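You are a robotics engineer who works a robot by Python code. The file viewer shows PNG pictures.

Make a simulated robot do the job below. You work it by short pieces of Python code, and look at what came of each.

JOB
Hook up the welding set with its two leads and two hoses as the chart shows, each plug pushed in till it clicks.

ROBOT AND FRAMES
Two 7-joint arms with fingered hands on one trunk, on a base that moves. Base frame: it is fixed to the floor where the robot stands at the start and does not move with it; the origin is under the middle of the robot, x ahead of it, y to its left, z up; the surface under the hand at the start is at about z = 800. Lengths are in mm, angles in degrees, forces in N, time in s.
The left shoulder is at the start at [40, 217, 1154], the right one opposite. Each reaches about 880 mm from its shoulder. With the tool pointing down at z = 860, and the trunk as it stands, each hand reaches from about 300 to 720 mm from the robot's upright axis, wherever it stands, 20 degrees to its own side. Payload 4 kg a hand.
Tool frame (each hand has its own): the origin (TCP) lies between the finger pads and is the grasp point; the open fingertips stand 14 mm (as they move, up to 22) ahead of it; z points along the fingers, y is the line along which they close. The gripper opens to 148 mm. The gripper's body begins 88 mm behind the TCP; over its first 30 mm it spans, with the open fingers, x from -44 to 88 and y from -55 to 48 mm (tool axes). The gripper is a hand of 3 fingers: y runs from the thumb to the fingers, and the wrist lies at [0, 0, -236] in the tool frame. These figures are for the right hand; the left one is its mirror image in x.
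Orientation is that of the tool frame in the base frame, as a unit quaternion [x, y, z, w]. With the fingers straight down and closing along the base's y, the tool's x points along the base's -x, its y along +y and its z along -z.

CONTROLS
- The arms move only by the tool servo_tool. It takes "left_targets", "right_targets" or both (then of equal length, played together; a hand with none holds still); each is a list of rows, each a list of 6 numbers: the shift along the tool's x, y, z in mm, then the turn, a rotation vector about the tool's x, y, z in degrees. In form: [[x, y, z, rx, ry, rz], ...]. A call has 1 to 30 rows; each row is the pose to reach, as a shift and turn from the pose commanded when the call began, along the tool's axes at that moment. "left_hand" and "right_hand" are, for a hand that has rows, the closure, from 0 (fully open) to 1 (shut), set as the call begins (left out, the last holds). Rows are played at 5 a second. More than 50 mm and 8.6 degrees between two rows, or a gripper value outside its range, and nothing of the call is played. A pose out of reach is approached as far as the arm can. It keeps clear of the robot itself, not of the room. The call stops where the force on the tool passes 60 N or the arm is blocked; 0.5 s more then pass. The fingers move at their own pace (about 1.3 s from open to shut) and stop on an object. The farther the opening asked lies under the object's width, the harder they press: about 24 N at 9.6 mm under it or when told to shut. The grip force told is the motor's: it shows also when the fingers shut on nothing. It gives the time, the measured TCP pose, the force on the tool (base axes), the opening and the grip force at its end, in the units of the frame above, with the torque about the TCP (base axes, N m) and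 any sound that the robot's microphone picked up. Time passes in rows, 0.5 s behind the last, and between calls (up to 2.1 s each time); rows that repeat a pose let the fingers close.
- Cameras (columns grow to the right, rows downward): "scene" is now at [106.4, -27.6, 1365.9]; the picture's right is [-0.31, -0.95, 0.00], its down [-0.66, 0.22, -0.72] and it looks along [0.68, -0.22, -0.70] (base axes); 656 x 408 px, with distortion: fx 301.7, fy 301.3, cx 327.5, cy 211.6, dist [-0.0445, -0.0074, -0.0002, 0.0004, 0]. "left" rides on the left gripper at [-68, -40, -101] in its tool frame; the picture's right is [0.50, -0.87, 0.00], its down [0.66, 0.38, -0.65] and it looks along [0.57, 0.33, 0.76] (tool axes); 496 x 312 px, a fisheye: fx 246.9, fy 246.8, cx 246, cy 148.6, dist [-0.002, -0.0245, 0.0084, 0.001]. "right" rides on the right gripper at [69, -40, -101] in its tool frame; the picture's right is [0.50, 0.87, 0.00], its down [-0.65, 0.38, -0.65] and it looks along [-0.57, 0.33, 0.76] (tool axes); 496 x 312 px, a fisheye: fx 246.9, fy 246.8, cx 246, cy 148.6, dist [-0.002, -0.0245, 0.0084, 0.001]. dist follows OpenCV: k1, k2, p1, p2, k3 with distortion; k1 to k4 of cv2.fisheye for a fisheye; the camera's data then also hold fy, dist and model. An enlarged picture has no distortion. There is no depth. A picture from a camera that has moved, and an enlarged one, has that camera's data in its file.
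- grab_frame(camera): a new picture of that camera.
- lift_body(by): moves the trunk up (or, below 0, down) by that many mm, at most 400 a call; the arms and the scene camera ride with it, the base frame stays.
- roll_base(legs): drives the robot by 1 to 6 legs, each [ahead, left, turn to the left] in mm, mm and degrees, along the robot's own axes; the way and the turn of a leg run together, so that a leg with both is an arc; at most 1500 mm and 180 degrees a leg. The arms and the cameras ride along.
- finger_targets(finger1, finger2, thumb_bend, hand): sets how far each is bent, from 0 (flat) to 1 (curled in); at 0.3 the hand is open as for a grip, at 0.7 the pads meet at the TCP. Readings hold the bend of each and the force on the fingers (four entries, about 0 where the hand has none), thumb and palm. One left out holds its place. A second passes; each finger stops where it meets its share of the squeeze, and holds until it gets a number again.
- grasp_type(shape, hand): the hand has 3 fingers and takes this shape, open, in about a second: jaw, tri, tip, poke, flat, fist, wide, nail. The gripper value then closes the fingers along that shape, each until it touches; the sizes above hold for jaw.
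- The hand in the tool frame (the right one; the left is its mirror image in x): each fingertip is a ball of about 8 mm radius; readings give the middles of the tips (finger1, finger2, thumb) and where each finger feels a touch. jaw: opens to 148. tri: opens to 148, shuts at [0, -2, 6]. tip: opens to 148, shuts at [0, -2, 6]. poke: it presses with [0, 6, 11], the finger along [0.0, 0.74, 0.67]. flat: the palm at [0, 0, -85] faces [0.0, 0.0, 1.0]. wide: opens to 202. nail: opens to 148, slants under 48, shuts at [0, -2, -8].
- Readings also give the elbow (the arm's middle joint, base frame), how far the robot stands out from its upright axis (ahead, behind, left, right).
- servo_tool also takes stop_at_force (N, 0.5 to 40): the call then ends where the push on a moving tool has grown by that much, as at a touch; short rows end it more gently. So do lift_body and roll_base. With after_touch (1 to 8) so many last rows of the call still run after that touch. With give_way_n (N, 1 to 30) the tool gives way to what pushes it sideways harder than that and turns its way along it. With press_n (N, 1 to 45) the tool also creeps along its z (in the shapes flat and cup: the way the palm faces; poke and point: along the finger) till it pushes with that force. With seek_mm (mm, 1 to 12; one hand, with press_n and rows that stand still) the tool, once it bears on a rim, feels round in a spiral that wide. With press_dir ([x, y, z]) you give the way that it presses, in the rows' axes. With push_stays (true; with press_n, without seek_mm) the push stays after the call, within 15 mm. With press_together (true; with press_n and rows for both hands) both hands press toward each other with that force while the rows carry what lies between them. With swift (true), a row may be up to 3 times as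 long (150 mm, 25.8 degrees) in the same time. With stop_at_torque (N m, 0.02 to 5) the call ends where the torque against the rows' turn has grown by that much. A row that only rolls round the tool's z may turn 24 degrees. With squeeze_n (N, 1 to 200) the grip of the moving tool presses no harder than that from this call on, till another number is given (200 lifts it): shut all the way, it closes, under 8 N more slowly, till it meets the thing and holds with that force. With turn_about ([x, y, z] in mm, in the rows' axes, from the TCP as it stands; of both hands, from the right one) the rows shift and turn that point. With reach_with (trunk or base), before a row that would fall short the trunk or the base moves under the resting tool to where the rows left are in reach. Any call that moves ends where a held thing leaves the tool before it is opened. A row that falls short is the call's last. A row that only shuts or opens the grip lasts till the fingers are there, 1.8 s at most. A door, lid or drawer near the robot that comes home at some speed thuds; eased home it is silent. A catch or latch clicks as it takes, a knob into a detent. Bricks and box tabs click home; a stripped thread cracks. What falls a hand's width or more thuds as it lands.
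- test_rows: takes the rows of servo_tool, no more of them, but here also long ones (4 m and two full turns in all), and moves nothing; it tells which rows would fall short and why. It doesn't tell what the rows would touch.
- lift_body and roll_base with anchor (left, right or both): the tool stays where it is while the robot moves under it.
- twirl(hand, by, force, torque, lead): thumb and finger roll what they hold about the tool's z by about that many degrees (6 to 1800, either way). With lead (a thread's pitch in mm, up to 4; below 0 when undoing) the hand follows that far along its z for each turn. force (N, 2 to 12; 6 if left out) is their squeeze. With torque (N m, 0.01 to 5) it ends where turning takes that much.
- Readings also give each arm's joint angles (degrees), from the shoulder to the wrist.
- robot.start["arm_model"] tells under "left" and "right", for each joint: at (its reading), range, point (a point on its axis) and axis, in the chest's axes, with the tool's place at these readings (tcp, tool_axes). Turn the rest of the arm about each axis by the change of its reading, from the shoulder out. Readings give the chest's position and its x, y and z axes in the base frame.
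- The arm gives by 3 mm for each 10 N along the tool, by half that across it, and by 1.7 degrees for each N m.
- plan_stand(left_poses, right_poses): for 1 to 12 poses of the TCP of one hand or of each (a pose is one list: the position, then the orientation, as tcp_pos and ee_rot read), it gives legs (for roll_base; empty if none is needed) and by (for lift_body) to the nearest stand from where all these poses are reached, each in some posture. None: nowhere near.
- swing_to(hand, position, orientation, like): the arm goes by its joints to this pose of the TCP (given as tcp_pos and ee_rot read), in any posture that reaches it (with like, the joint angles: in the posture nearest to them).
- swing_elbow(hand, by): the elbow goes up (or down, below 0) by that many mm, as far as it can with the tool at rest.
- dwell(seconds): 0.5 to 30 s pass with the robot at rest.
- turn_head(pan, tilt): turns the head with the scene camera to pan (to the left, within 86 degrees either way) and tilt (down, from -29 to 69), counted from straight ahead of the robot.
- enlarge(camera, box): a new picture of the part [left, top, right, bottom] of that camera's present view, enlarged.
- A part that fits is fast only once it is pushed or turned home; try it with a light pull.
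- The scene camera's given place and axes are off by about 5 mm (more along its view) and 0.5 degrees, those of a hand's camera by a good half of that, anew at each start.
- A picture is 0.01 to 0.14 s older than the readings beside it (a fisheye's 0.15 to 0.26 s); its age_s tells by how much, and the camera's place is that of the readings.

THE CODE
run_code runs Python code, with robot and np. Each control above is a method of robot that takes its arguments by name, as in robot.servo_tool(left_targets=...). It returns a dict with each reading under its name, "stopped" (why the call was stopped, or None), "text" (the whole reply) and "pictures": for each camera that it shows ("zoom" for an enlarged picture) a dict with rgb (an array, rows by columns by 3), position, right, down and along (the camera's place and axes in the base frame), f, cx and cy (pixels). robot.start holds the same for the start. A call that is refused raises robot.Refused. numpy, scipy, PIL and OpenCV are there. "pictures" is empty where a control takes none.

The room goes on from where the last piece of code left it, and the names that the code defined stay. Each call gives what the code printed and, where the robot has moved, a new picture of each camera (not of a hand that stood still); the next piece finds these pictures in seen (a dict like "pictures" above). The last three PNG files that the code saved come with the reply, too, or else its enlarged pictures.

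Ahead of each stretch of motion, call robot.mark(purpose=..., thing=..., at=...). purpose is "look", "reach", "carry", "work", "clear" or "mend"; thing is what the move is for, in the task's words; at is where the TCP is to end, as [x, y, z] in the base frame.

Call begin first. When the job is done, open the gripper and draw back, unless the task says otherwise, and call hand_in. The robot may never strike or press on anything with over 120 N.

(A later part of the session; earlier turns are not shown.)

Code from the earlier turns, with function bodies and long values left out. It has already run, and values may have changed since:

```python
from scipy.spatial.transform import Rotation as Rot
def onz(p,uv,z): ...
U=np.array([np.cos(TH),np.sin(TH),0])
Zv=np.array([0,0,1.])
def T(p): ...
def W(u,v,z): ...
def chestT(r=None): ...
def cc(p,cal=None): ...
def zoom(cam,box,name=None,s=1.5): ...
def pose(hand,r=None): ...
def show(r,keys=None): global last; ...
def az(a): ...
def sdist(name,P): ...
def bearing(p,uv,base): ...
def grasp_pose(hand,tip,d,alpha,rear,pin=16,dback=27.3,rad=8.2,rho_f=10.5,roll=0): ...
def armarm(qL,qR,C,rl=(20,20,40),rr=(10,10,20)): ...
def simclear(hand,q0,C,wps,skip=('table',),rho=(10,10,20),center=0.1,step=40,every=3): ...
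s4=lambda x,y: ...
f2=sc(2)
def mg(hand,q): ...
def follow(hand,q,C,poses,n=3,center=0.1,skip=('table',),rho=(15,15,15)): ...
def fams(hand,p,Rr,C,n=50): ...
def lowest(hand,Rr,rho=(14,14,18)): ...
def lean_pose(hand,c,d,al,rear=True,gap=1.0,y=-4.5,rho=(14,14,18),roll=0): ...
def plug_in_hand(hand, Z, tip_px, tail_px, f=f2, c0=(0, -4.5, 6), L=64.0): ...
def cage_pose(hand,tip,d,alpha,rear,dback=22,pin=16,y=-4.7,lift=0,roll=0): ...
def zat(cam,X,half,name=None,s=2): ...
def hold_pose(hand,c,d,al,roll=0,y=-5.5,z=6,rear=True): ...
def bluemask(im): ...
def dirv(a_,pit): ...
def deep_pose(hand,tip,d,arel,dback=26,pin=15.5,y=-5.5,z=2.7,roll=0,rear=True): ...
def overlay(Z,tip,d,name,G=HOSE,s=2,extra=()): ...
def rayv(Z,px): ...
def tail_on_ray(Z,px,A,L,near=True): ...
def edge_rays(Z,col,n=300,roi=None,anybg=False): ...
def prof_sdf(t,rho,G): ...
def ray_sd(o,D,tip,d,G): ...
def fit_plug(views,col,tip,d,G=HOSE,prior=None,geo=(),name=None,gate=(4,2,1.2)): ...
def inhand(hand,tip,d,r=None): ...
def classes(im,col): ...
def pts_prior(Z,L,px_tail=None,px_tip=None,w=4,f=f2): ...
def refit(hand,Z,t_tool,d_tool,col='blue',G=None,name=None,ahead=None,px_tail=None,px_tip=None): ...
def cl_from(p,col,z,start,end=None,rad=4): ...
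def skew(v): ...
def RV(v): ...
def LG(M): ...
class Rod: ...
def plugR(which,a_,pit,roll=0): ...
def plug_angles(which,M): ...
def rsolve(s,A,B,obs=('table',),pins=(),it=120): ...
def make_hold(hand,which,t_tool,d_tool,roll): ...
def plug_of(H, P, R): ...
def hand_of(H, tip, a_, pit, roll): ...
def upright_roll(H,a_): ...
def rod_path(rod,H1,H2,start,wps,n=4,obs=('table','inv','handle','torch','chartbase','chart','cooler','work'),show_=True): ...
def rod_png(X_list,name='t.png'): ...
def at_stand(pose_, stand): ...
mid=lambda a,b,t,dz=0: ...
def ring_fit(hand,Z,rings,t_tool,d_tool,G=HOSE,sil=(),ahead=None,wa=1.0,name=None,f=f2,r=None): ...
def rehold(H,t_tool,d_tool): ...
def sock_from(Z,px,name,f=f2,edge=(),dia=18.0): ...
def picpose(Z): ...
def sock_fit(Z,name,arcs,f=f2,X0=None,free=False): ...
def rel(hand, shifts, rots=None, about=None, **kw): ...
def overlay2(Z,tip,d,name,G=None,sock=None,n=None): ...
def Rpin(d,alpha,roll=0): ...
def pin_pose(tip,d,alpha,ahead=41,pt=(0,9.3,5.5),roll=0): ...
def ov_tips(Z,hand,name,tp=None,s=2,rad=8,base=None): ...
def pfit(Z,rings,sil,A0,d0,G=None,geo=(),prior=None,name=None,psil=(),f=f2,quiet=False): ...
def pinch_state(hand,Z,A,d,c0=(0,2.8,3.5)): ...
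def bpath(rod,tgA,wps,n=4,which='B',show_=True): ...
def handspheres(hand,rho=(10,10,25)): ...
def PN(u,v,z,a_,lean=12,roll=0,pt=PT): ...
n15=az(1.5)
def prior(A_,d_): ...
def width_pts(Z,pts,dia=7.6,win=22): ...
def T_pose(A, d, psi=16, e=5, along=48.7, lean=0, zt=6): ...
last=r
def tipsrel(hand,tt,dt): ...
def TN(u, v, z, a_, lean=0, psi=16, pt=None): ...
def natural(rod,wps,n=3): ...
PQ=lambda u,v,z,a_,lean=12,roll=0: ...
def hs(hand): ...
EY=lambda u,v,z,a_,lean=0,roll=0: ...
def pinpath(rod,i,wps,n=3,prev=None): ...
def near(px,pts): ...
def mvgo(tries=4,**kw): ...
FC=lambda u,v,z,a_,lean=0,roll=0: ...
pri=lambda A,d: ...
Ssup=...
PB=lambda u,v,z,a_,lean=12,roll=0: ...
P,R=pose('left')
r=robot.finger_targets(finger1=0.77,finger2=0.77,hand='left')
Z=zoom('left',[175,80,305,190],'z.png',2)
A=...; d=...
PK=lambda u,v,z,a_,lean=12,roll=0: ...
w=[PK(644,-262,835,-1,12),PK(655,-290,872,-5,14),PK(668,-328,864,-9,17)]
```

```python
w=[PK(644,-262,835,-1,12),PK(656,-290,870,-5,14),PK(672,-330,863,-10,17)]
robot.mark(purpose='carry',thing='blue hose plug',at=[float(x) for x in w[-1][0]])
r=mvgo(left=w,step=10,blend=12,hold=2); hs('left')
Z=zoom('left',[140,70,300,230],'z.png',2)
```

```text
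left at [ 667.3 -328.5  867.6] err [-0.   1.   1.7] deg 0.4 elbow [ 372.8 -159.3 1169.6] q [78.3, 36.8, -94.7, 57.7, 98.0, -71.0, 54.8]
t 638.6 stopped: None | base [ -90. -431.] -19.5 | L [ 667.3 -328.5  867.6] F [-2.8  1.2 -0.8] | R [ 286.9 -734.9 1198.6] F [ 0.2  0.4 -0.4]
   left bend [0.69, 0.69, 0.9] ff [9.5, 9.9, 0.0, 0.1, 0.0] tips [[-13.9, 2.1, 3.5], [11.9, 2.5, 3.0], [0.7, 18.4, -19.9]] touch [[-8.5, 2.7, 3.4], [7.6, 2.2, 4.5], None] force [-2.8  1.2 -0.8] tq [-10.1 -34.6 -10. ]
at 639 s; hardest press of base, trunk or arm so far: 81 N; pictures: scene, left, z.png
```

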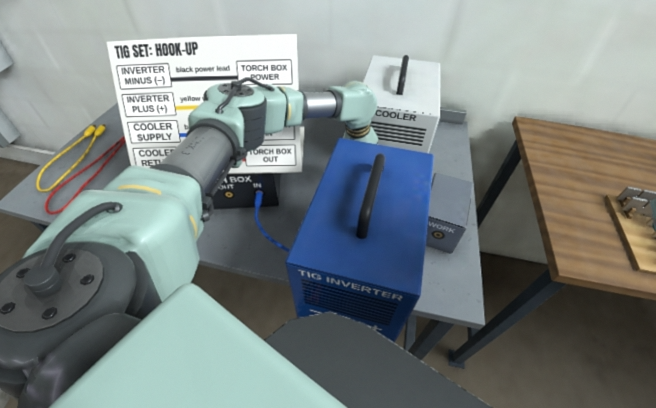

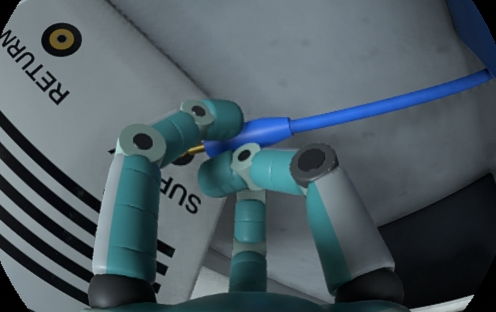

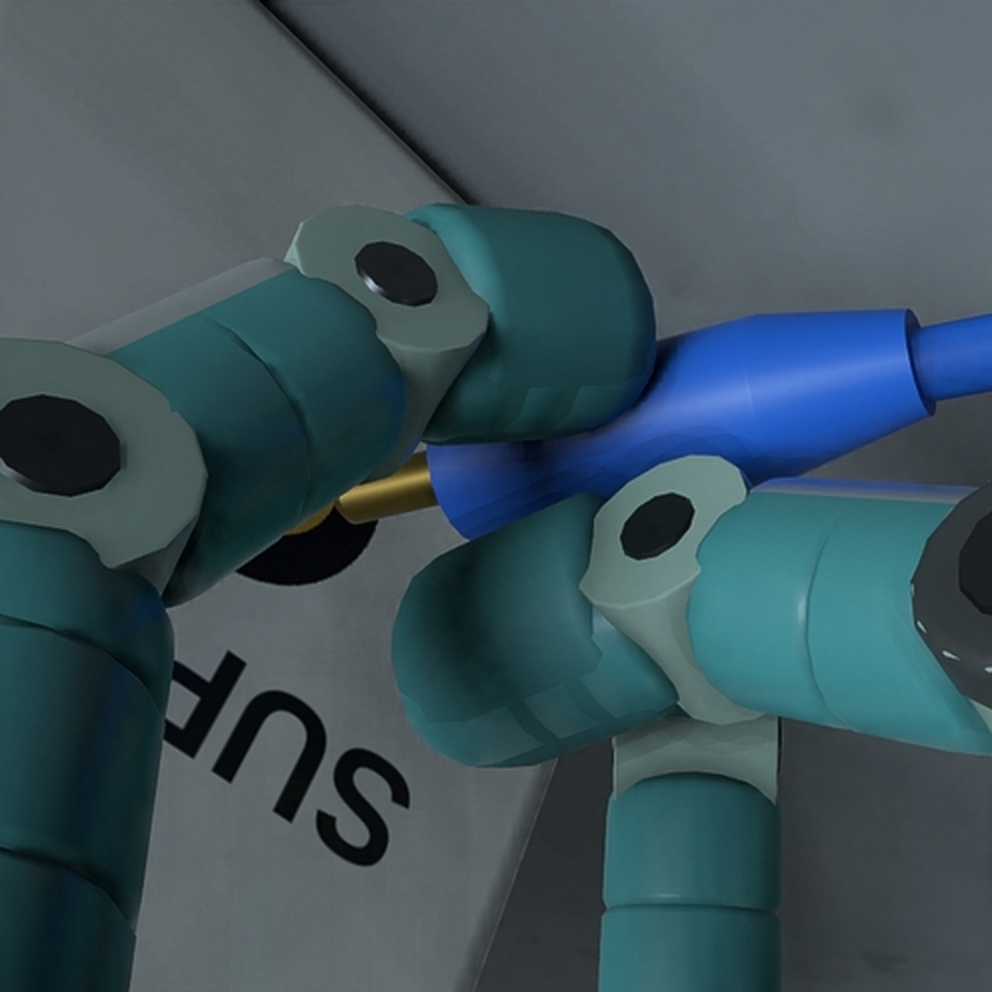

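```python
def tprior(hand,ahead=35,wt=1.0):
    P,R=pose(hand); tc=[t for t in last[hand+'_touch'][:2]]; xm=(tc[0][0]+tc[1][0])/2
    return lambda A,d:[(R.inv().apply(A-d*ahead-P)[0]-xm)*wt]
Z=zoom('left',[165,95,305,185],'z.png',2)
```

```text
at 639 s; hardest press of base, trunk or arm so far: 81 N; pictures: z.png
```

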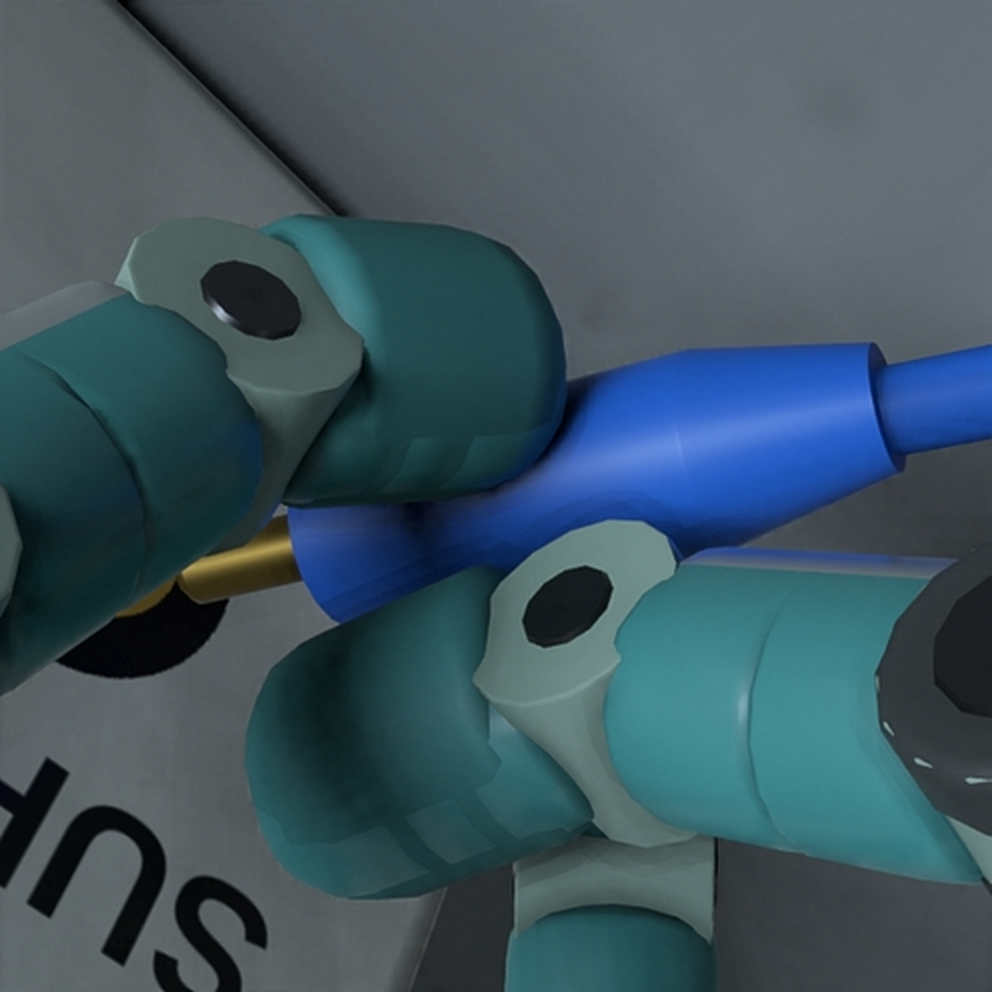

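```python
A,d,g=pfit(Z,{'tip':[(178,580),(186,594),(197,602)],'face':[(288,520),(294,555),(312,595),(335,620)],'tail':[(868,352),(870,400),(885,452),(898,470)]},[(580,381),(620,369),(670,353)],W(705,-339,866),az(-15),prior=tprior('left'),psil=[(240,594),(285,584)],name='o.png')
tt,dt,s_,pvt=pinch_state('left',Z,A,d,c0=(-0.4,2.5,4.0))
Ss=sock_fit(Z,'SUPPLY',{30.2:[(58,660),(90,673),(130,678),(170,668),(205,641),(226,606)],18:[(125,614),(150,609),(168,594)]},X0=Ssup)
print('tip-socket',T(A-Ss))
```

```text
pfit rms 0.15 tip [ 705.  -339.7  870.5] az -17.1 pitch 8.2 {}
  in hand: tip [-3.9 36.7  8.3] a_rel 8.6 yaw -7.0 ahead 34.7 pivot [0.3 2.7 3.2]
socket [ 722.3 -343.5  860.7] rms 0.10
tip-socket [-17.3   3.7   9.8]
at 639 s; hardest press of base, trunk or arm so far: 81 N; pictures: o.png
```

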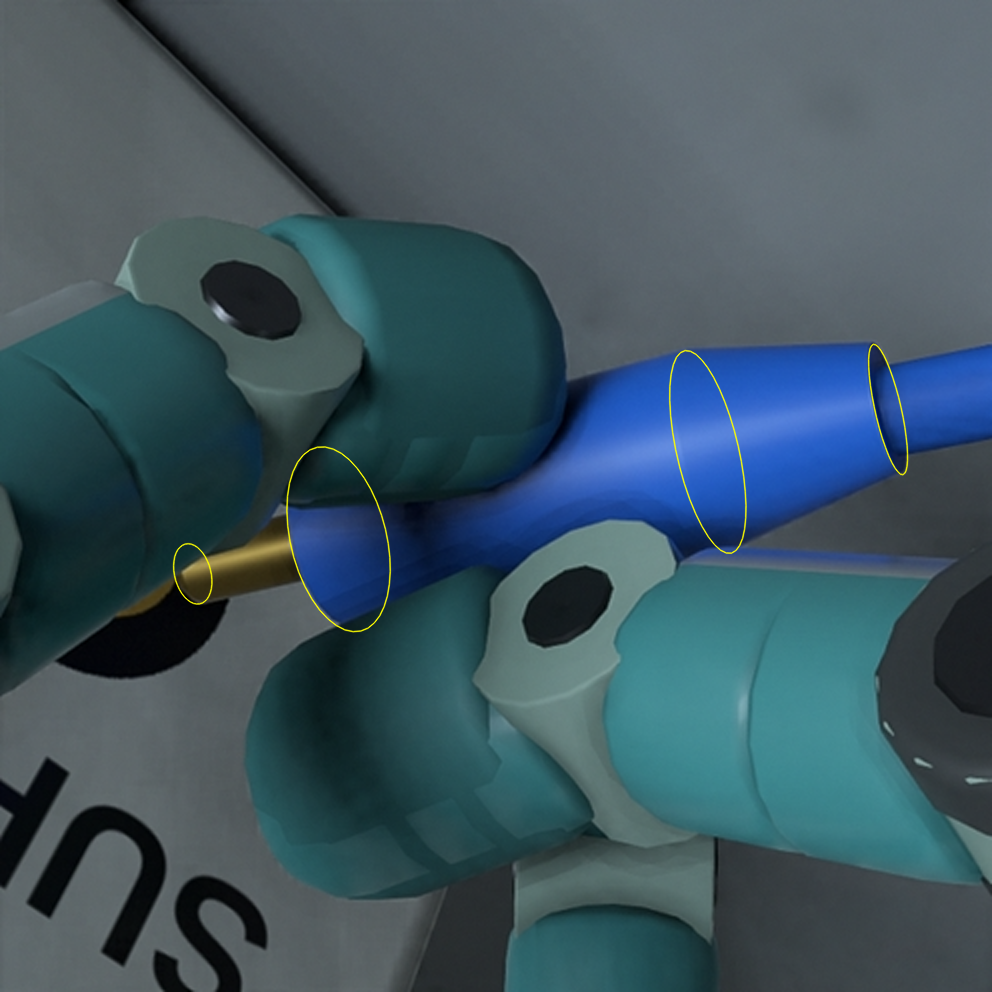

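```python
def dirp(a_,p_): return az(a_)*np.cos(np.radians(p_))+Zv*np.sin(np.radians(p_))
def aim(hand,tt,dt,tip,a_,p_,roll=0):
    # hand pose that puts the held plug's tip at tip, pointing az a_, pitch p_, with the tool x level (plus roll)
    P,R=pose(hand); d0=R.apply(dt); d1=dirp(a_,p_); ax=np.cross(d0,d1); R1=Rot.from_rotvec(ax/ (np.linalg.norm(ax)+1e-12)*np.arcsin(min(1,np.linalg.norm(ax))))*R
    from scipy.optimize import brentq
    f_=lambda t:(Rot.from_rotvec(d1*t)*R1).apply([1,0,0])[2]-np.sin(np.radians(roll))
    R2=Rot.from_rotvec(d1*brentq(f_,-.6,.6))*R1
    return tip-R2.apply(tt),R2
tg=aim('left',tt,dt,Ss-n15*5.5,-8,4.5)
print(T(tg[0]),T(tg[1].apply([0,1,0])))
simclear('left',np.array(last['left_joint angles'],float),chestT(last),[tg,aim('left',tt,dt,Ss+n15*9,1,3)],rho=(13,13,-1),every=1,step=20)
robot.mark(purpose='carry',thing='blue hose plug',at=[float(x) for x in tg[0]])
r=mvgo(left=[tg],step=5,hold=2); hs('left')
Z=zoom('left',[165,95,305,185],'z.png',2)
```

```text
[ 679.2 -339.   860.5] [ 1.  -0.   0.2]
0 tcp [ 669. -332.  867.] err 0 q [ 78.  34. -95.  52. 100. -73.  56.] mg 50 elb [ 377. -178. 1166.] [(21, 'cooler', 'finger'), (30, 'inv', 'fore')]
1 tcp [ 680. -339.  862.] err 0 q [ 78.  27. -94.  38. 104. -76.  56.] mg 36 elb [ 381. -221. 1160.] [(13, 'cooler', 'finger'), (35, 'inv', 'fore')]
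2 tcp [ 689. -343.  861.] err 0 q [ 77.  20. -92.  23. 107. -78.  53.] mg 21 elb [ 379. -268. 1156.] [(2, 'cooler', 'finger'), (34, 'inv', 'fore')]
3 tcp [ 693. -345.  861.] err 3 q [ 77.  15. -91.  12. 108. -78.  49.] mg 10 elb [ 375. -298. 1154.] [(-2, 'cooler', 'finger'), (30, 'handle', 'elbow')]
worst (-2, 'cooler', 'finger', 3)
left at [ 678.9 -340.4  860. ] err [-0.3 -1.4 -0.5] deg 0.2 elbow [ 382.3 -213.5 1161.3] q [77.8, 28.2, -93.7, 41.6, 103.4, -76.3, 56.8]
t 640.5 stopped: None | base [ -90. -431.] -19.5 | L [ 678.9 -340.4  860. ] F [-2.8  0.9 -1.3] | R [ 287.2 -734.5 1197.3] F [0.5 0.4 0.3]
   left bend [0.7, 0.69, 0.88] ff [9.5, 10.2, 0.0, 0.0, 0.0] tips [[-13.2, 0.8, 1.8], [12.9, 3.9, 3.2], [0.7, 18.4, -19.9]] touch [[-8.4, 1.9, 4.1], [7.3, 2.4, 4.5], None] force [-2.8  0.9 -1.3] tq [-13.1 -25.1 -50. ]
at 642 s; hardest press of base, trunk or arm so far: 81 N; pictures: scene, left, z.png
```

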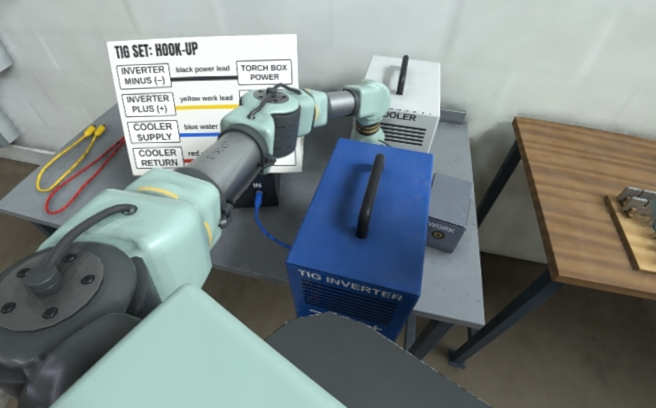

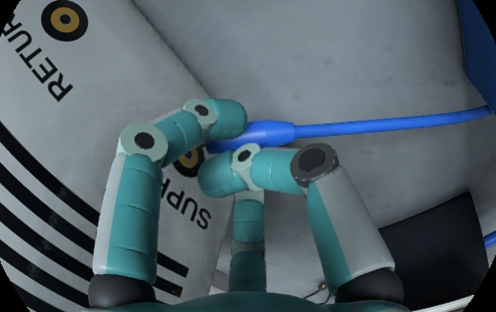

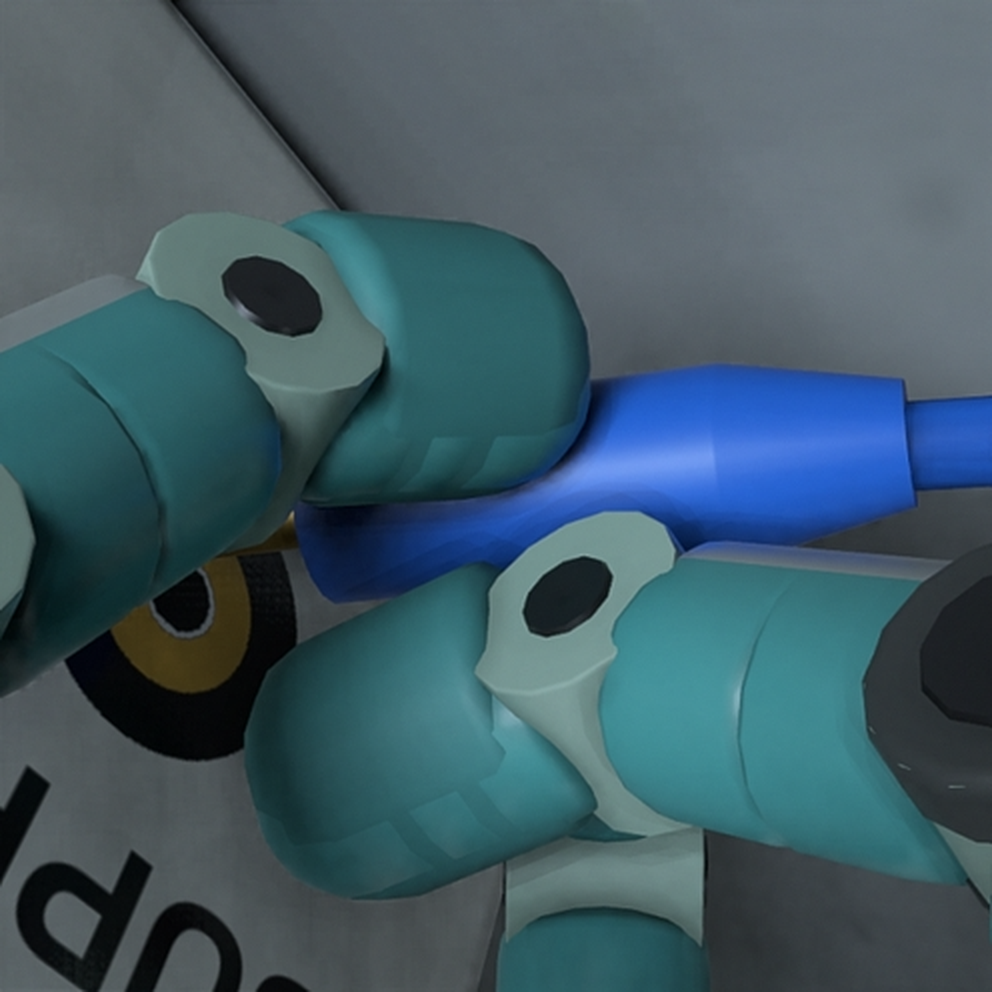

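```python
A,d,g=pfit(Z,{'face':[(296,515),(299,550),(315,585),(332,601)],'tail':[(904,385),(907,440),(914,500)],'cone':[(716,420),(717,470)]},[(600,379),(650,372),(700,365),(370,599),(410,594)],W(716,-348,862),az(-17),prior=tprior('left'),psil=[(235,555),(285,549)],name='o.png')
tt,dt,s_,pvt=pinch_state('left',Z,A,d,c0=(-0.5,2.2,4.3))
Ss=sock_fit(Z,'SUPPLY',{30.2:[(66,660),(100,713),(150,750),(195,761),(240,748),(292,570),(297,615)],18:[(112,628),(140,672),(185,693),(228,676),(250,615),(240,562)],8.4:[(150,605),(165,630),(190,638),(212,620),(212,585)]},X0=Ssup,free=True)
print('tip-socket',T(A-Ss))
Ss=sock_fit(Z,'SUPPLY',{30.2:[(66,660),(100,713),(150,750),(195,761),(240,748),(292,570),(297,615)],18:[(112,628),(140,672),(185,693),(228,676),(250,615),(240,562)],8.4:[(150,605),(165,630),(190,638),(212,620),(212,585)]},X0=Ssup)
print('tip-socket',T(A-Ss))
```

```text
pfit rms 0.21 tip [ 716.4 -352.2  862.1] az -19.3 pitch 7.4 {}
  in hand: tip [-10.4  34.7   6.5] a_rel 4.8 yaw -18.2 ahead 34.0 pivot [0.2 2.5 3.7]
socket [ 722.8 -343.6  860.2] rms 0.18
tip-socket [-6.5 -8.6  1.9]
socket [ 722.3 -344.   860.6] rms 0.19
tip-socket [-5.9 -8.2  1.5]
at 642 s; hardest press of base, trunk or arm so far: 81 N; pictures: o.png
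```

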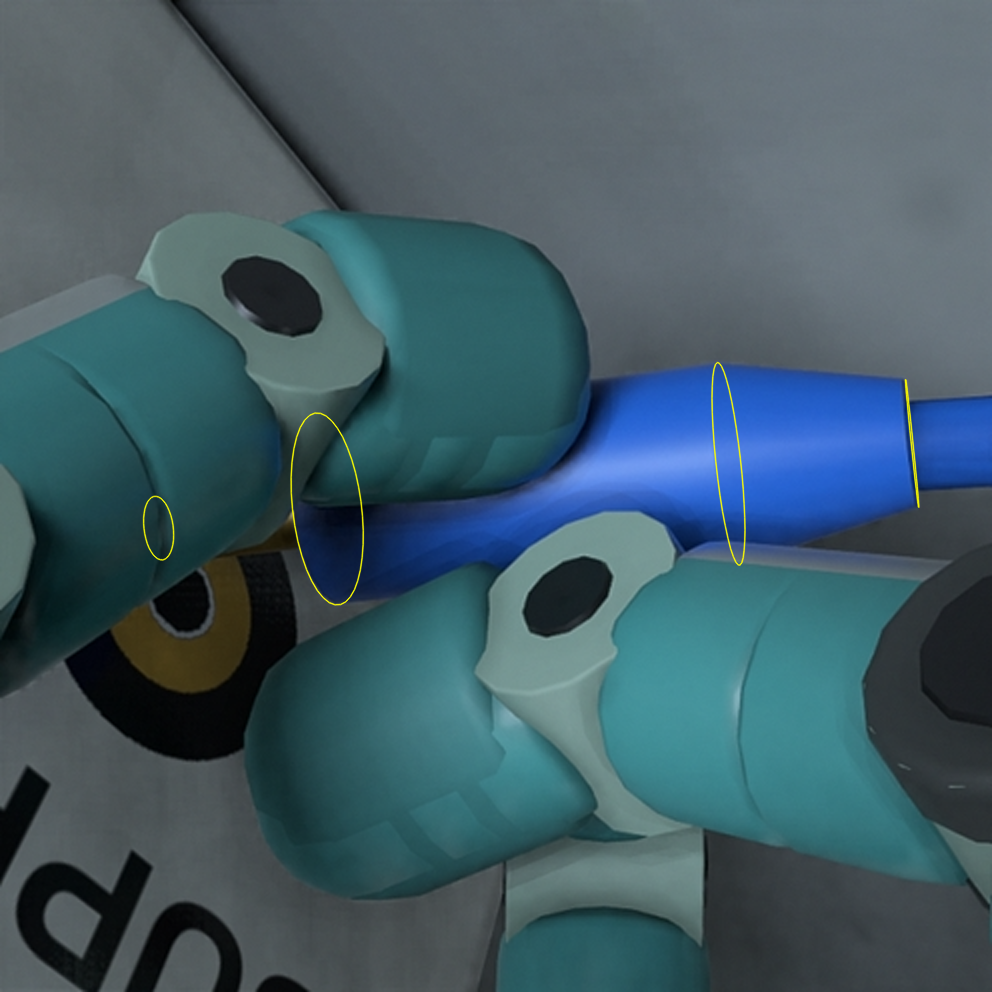

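```python
P,R=pose('left'); pc=P+R.apply([-0.5,2.2,4.3]); print('pinch',T(pc))
PK=lambda u,v,z,a_,lean=12,roll=0:PN(u,v,z,a_,lean,roll,pt=(-0.5,2.2,4.3))
t_=T(pc)+np.array([1.5,8.2,-2.0])
tg=PK(*t_,-7,17)
simclear('left',np.array(last['left_joint angles'],float),chestT(last),[tg,PK(t_[0]+7,t_[1]-12,t_[2]+2,0,19),PK(t_[0]+12,t_[1]-12,t_[2]+3,0,20)],rho=(13,13,-1),every=1,step=20)
r=mvgo(left=[tg],step=3,hold=2); hs('left')
Z=zoom('left',[165,95,305,185],'z.png',2)
```

```text
pinch [ 682.  -341.   856.3]
0 tcp [ 683. -338.  859.] err 0 q [ 77.  31. -95.  47.  98. -70.  57.] mg 45 elb [ 379. -198. 1159.] [(10, 'cooler', 'finger'), (24, 'inv', 'fore')]
1 tcp [ 692. -344.  861.] err 0 q [ 78.  29. -96.  45.  95. -69.  62.] mg 43 elb [ 380. -208. 1159.] [(6, 'cooler', 'finger'), (24, 'inv', 'fore')]
worst (6, 'cooler', 'finger', 1)
left at [ 681.5 -331.5  858. ] err [1.3 0.4 0.2] deg 0.4 elbow [ 374.8 -182.8 1160. ] q [77.2, 33.0, -94.0, 49.9, 98.3, -70.8, 54.3]
t 645.2 stopped: None | base [ -90. -431.] -19.5 | L [ 681.5 -331.5  858. ] F [-1.1  0.4 -1.3] | R [ 287.4 -734.6 1197.2] F [-0.8 -0.1 -0.4]
   left bend [0.7, 0.69, 0.91] ff [8.7, 8.6, 0.0, 0.0, 0.1] tips [[-12.7, -0.5, 1.9], [12.2, 4.8, 2.3], [0.7, 18.4, -19.9]] touch [[-8.0, 2.0, 4.3], [7.1, 3.1, 4.7], None] force [-1.1  0.4 -1.3] tq [16.1 15.6 10. ]
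at 645 s; hardest press of base, trunk or arm so far: 81 N; pictures: scene, left, z.png
```

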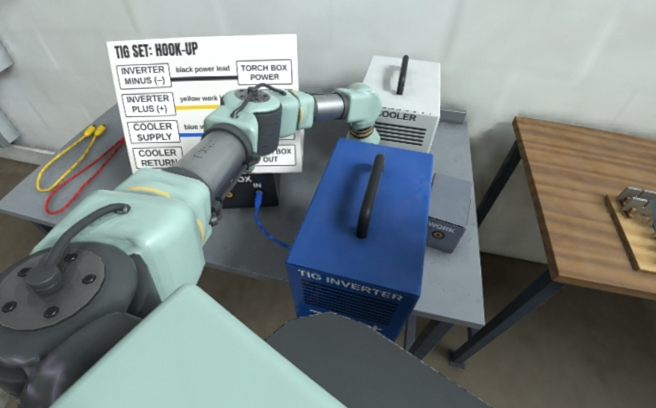

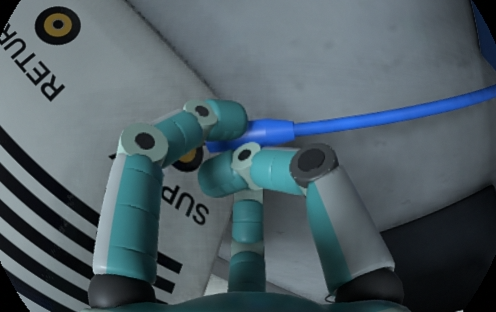

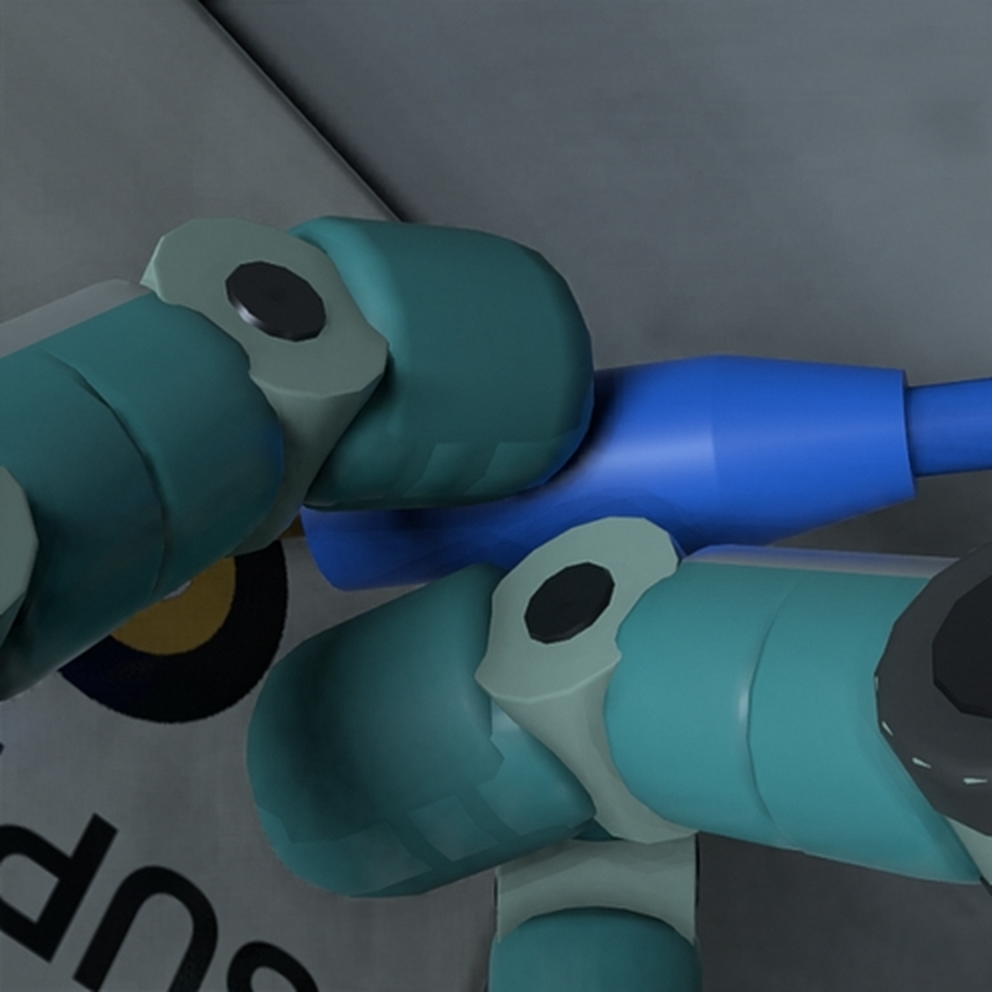

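```python
A,d,g=pfit(Z,{'face':[(301,515),(306,545),(320,574),(336,589)],'tail':[(903,375),(905,430),(912,488)],'cone':[(713,420),(715,470)]},[(600,370),(650,363),(700,356),(370,588),(420,585)],W(717,-345,860),az(-22),prior=tprior('left',33.5),psil=[(290,538),(300,537)],name='o.png')
tt,dt,s_,pvt=pinch_state('left',Z,A,d,c0=(-0.45,2.5,4.5))
arcs={30.2:[(60,670),(110,707),(180,723),(235,707),(275,655),(288,590),(282,548)],18:[(112,634),(140,651),(170,656),(210,639),(233,598),(234,562)]}
Ss=sock_fit(Z,'SUPPLY',arcs,X0=Ssup,free=True); print('tip-socket',T(A-Ss))
Ss=sock_fit(Z,'SUPPLY',arcs,X0=Ssup); print('tip-socket',T(A-Ss))
```

```text
pfit rms 0.20 tip [ 718.4 -345.4  861.2] az -23.3 pitch 8.8 {}
  in hand: tip [-9.6 34.5  8.8] a_rel 7.3 yaw -16.6 ahead 33.5 pivot [-0.1  2.6  4.6]
socket [ 727.1 -341.1  859.6] rms 0.10
tip-socket [-8.7 -4.3  1.6]
socket [ 722.4 -343.7  862.7] rms 0.22
tip-socket [-3.9 -1.7 -1.5]
at 645 s; hardest press of base, trunk or arm so far: 81 N; pictures: o.png
```

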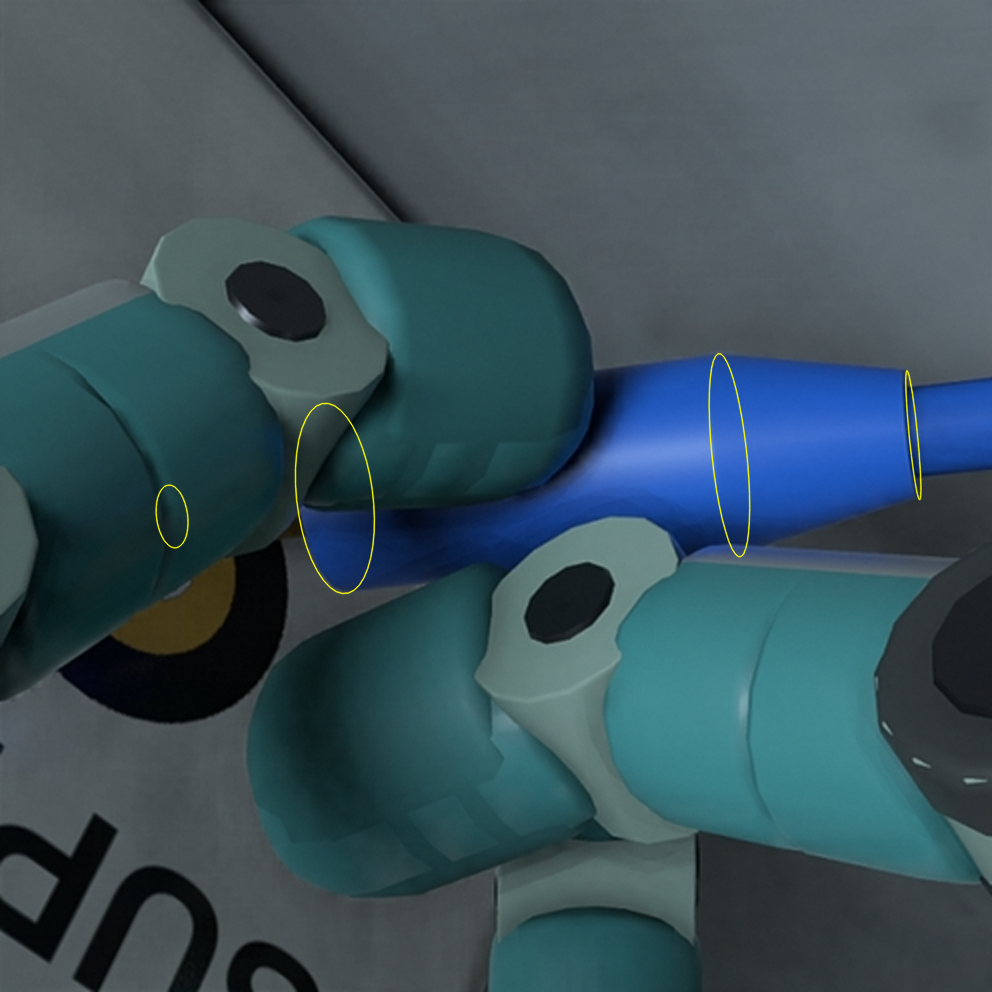

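```python
P,R=pose('left'); pc=P+R.apply([-0.45,2.5,4.5])
robot.mark(purpose='work',thing='blue hose plug into COOLER SUPPLY',at=[float(x) for x in P+W(12,-12,3)])
r=rel('left',[W(1,0,0.2),W(2,-0.3,0.5),W(2,-0.3,0.5),W(2,-0.3,0.5)],[3*Zv,6*Zv,6*Zv,6*Zv],about=pc)
Z=zoom('left',[165,95,305,185],'z.png',2)
```

```text
moved [1.5 0.  0.4] | None | heard None | F [-2.   1.  -0.4]
   left bend [0.7, 0.69, 0.89] ff [9.1, 9.1, 0.1, 0.0, 0.0] tips [[-12.7, -0.5, 1.9], [12.2, 4.8, 2.3], [0.7, 18.4, -19.9]] touch [[-8.1, 1.3, 4.5], [6.8, 2.3, 5.2], None] force [-2.9  1.5  0.1] tq [ 38.1  12.  -20. ]
at 646 s; hardest press of base, trunk or arm so far: 81 N; pictures: scene, left, z.png
```

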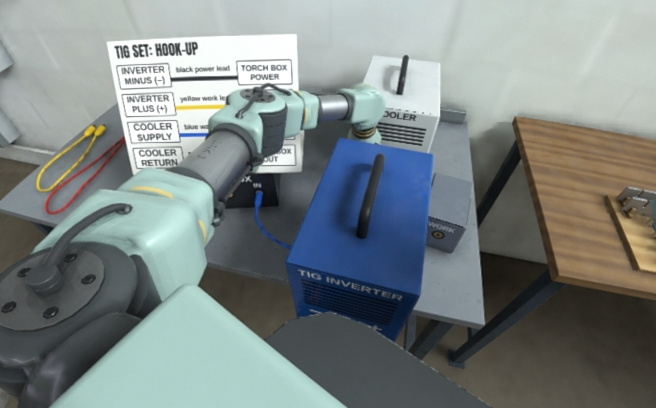

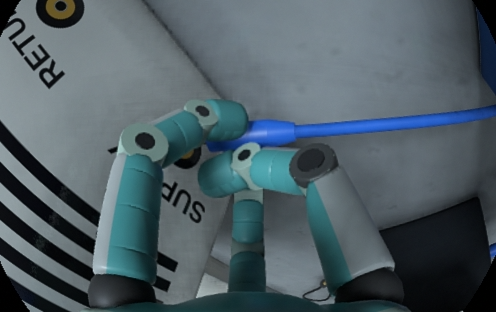

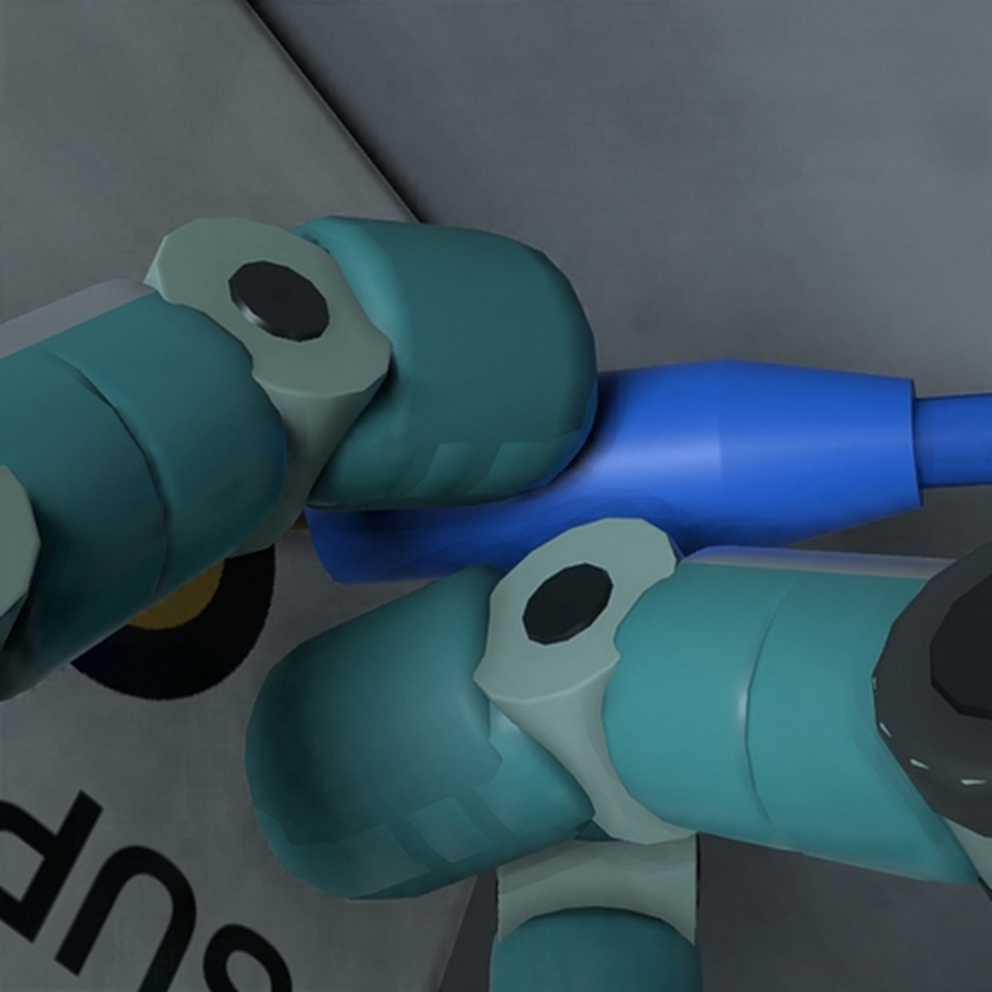

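```python
A,d,g=pfit(Z,{'face':[(305,515),(310,540),(322,567),(338,582)],'tail':[(912,385),(914,440),(920,500)],'cone':[(721,420),(723,470)]},[(605,372),(650,367),(710,360),(370,582),(420,580)],W(720,-344,860),az(-20),prior=tprior('left',33.3),psil=[(296,529),(304,529)],name='o.png')
tt,dt,s_,pvt=pinch_state('left',Z,A,d,c0=(-0.6,1.8,4.8))
arcs={30.2:[(72,664),(110,689),(165,699),(215,683),(255,639),(273,585),(274,555)],18:[(133,624),(155,629),(190,618),(212,596),(221,566)]}
Ss=sock_fit(Z,'SUPPLY',arcs,X0=Ssup,free=True); print('tip-socket',T(A-Ss))
for du in (-1,0,1,2):
    Ss=sock_fit(Z,'SUPPLY',arcs,X0=Ssup+du*U); print('tip-socket',T(A-Ss))
for p in [(250,2),(330,106),(418,220)]: print('foot',T(onz(cc(Z),f2(*p),801.5)))
```

```text
pfit rms 0.14 tip [ 720.2 -344.1  859.3] az -20.9 pitch 10.1 {}
  in hand: tip [-10.2  34.2   9.5] a_rel 5.8 yaw -19.7 ahead 34.1 pivot [1.3 2.3 6. ]
socket [ 724.1 -343.2  859.9] rms 0.07
tip-socket [-3.9 -0.9 -0.6]
socket [ 721.3 -345.   861.8] rms 0.13
tip-socket [-1.1  0.9 -2.5]
socket [ 722.3 -344.3  861.2] rms 0.10
tip-socket [-2.1  0.2 -1.9]
socket [ 723.3 -343.7  860.5] rms 0.08
tip-socket [-3.  -0.4 -1.2]
socket [ 724.2 -343.1  859.8] rms 0.07
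tip-socket [-4.  -1.  -0.5]
foot [ 726.3 -362.1  801.5]
foot [ 726.1 -348.6  801.5]
foot [ 725.9 -332.4  801.5]
at 646 s; hardest press of base, trunk or arm so far: 81 N; pictures: o.png
```

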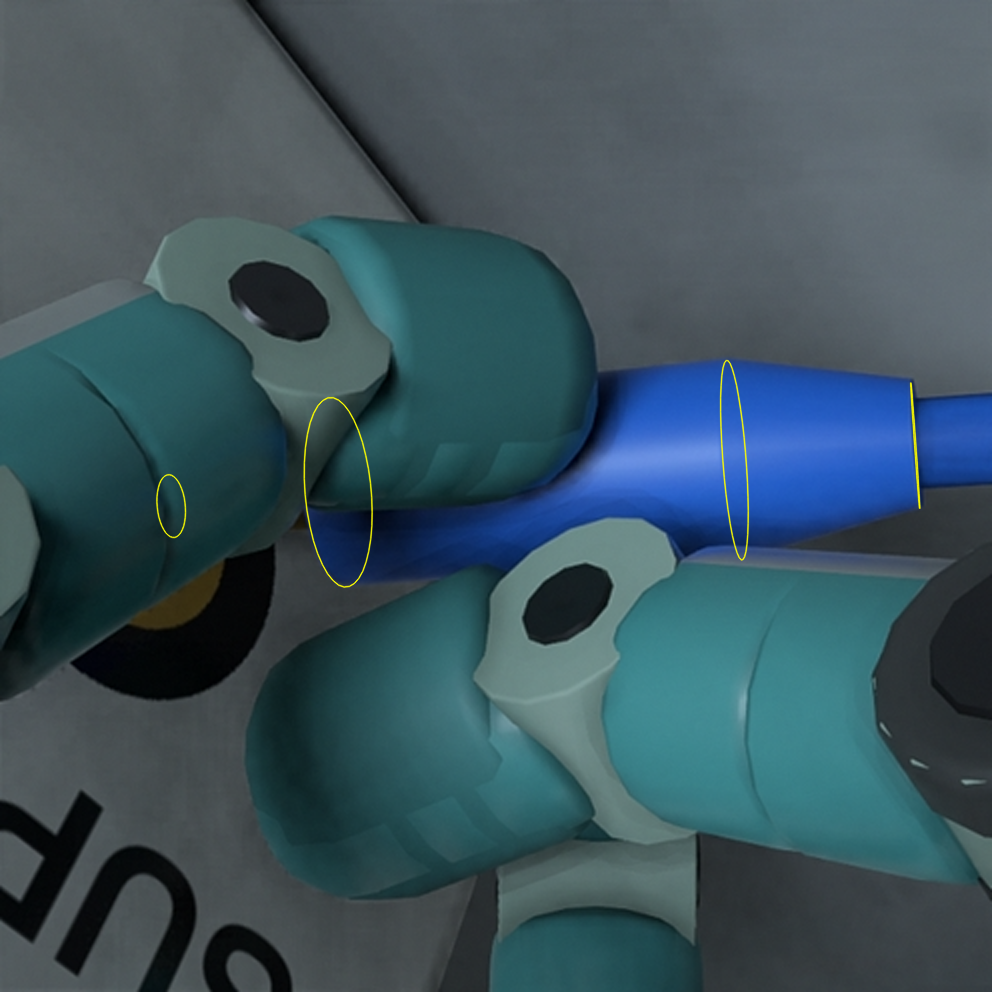

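```python
r=rel('left',[W(1.5,0.4,0.1),W(3,0.8,0.2),W(4.5,0.9,0.3),W(6,0.8,0.4),W(7.5,0.6,0.5),W(9,0.4,0.6)],stop_at_force=4.5)
Z=zoom('left',[165,95,305,185],'z.png',2)
```

```text
moved [ 2.7 -0.5  0.2] | stopped in row 6 (left hand): the force on the tool changed by as much as was asked; the commanded pose now lies on the row's line, as far along as the tool got | heard None | F [-3.5  0.2 -0.6]
   left bend [0.71, 0.69, 0.88] ff [9.6, 9.0, 0.1, 0.0, 0.0] tips [[-11.8, -2.7, 1.2], [12.7, 2.8, 3.2], [0.7, 18.4, -19.9]] touch [[-6.7, -0.3, 3.7], [8.5, 1.4, 3.4], None] force [-3.5  0.2 -0.6] tq [-12.   38.1   0. ]
at 648 s; hardest press of base, trunk or arm so far: 81 N; pictures: scene, left, z.png
```

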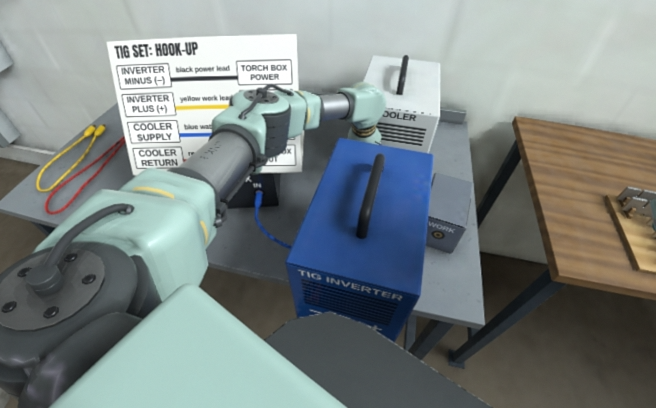

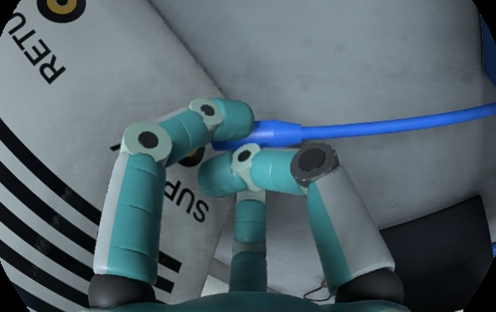

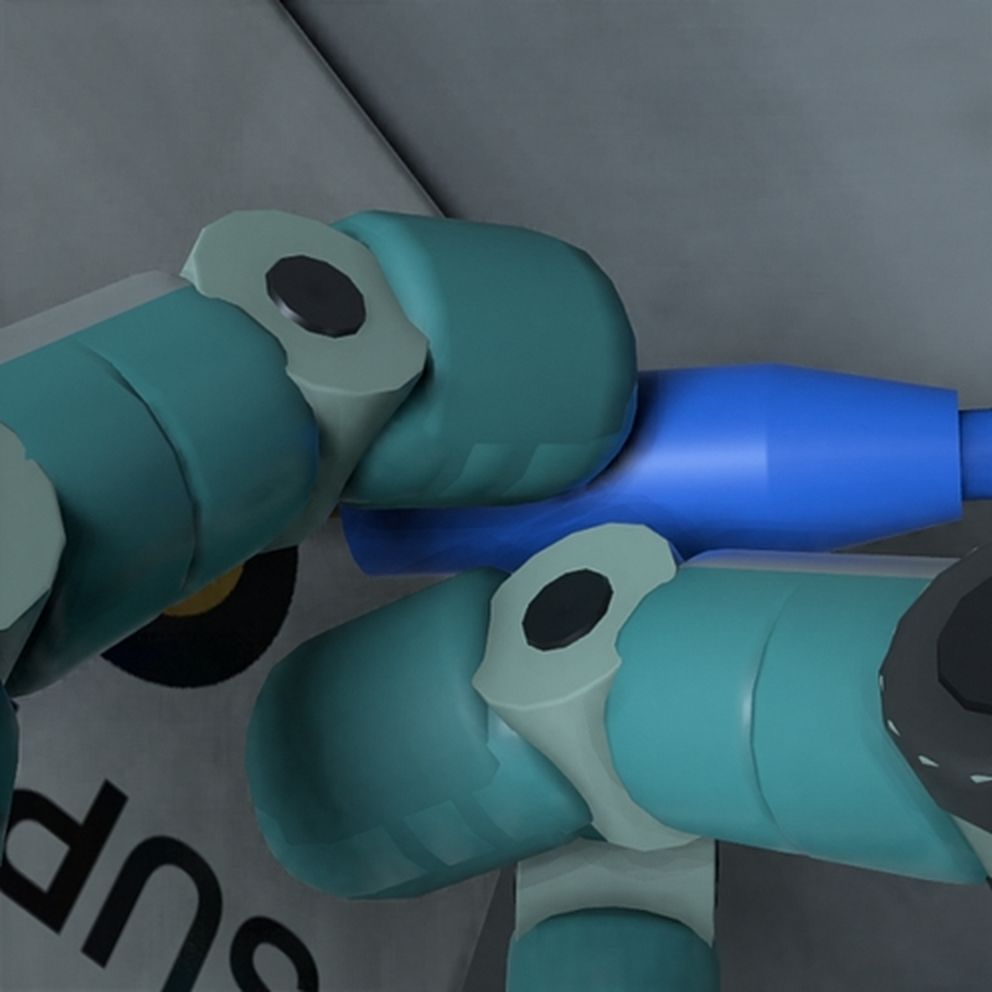

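```python
rg={'face':[(341,510),(345,535),(356,560),(370,574)],'tail':[(956,395),(958,450),(962,514)],'cone':[(767,420),(768,470)]}; sl=[(645,371),(700,368),(755,364),(400,574),(440,574)]; ps=[(332,517),(340,517)]
A,d,g=pfit(Z,rg,sl,W(720,-344,860),az(-21),prior=tprior('left',33.3),psil=ps,name='o.png')
tt,dt,s_,pvt=pinch_state('left',Z,A,d,c0=(0.9,0.55,3.55))
A2,d2,g=pfit(Z,rg,sl,W(720,-344,860),az(-21),prior=None,psil=ps)
pinch_state('left',Z,A2,d2,c0=(0.9,0.55,3.55))
arcs={30.2:[(102,655),(140,679),(190,688),(240,671),(280,625),(296,570),(297,550)],18:[(162,612),(185,614),(215,605),(235,585),(243,566)]}
Ss=sock_fit(Z,'SUPPLY',arcs,X0=Ssup,free=True); print('tip-socket',T(A-Ss))
for du in (-3,-2,-1,0,1):
    Ss=sock_fit(Z,'SUPPLY',arcs,X0=Ssup+du*U); print('tip-socket',T(A-Ss))
for p in [(278,2),(360,108),(443,216)]: print('foot',T(onz(cc(Z),f2(*p),801.5)))
print(T(A-cc(Z)['position'])/np.linalg.norm(A-cc(Z)['position']))
```

```text
pfit rms 0.25 tip [ 719.1 -343.5  860.5] az -23.2 pitch 8.5 {}
  in hand: tip [-11.8  30.2   7.9] a_rel 6.8 yaw -22.0 ahead 32.5 pivot [0.4 0.3 4. ]
pfit rms 0.11 tip [ 719.8 -342.6  859.6] az -23.2 pitch 8.8 {}
  in hand: tip [-10.9  30.6   8.9] a_rel 6.5 yaw -22.0 ahead 32.7 pivot [1.4 0.6 5.2]
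socket [ 723.8 -341.7  860.5] rms 0.07
tip-socket [-4.7 -1.8 -0. ]
socket [ 719.4 -344.6  863.7] rms 0.20
tip-socket [-0.3  1.1 -3.3]
socket [ 720.3 -344.   863. ] rms 0.16
tip-socket [-1.2  0.5 -2.6]
socket [ 721.3 -343.4  862.3] rms 0.13
tip-socket [-2.2 -0.2 -1.9]
socket [ 722.3 -342.7  861.6] rms 0.10
tip-socket [-3.2 -0.8 -1.2]
socket [ 723.2 -342.1  860.9] rms 0.08
tip-socket [-4.1 -1.4 -0.5]
foot [ 726.8 -358.4  801.5]
foot [ 726.4 -344.6  801.5]
foot [ 726.2 -329.2  801.5]
[ 0.7  0.4 -0.6]
at 648 s; hardest press of base, trunk or arm so far: 81 N; pictures: o.png
```

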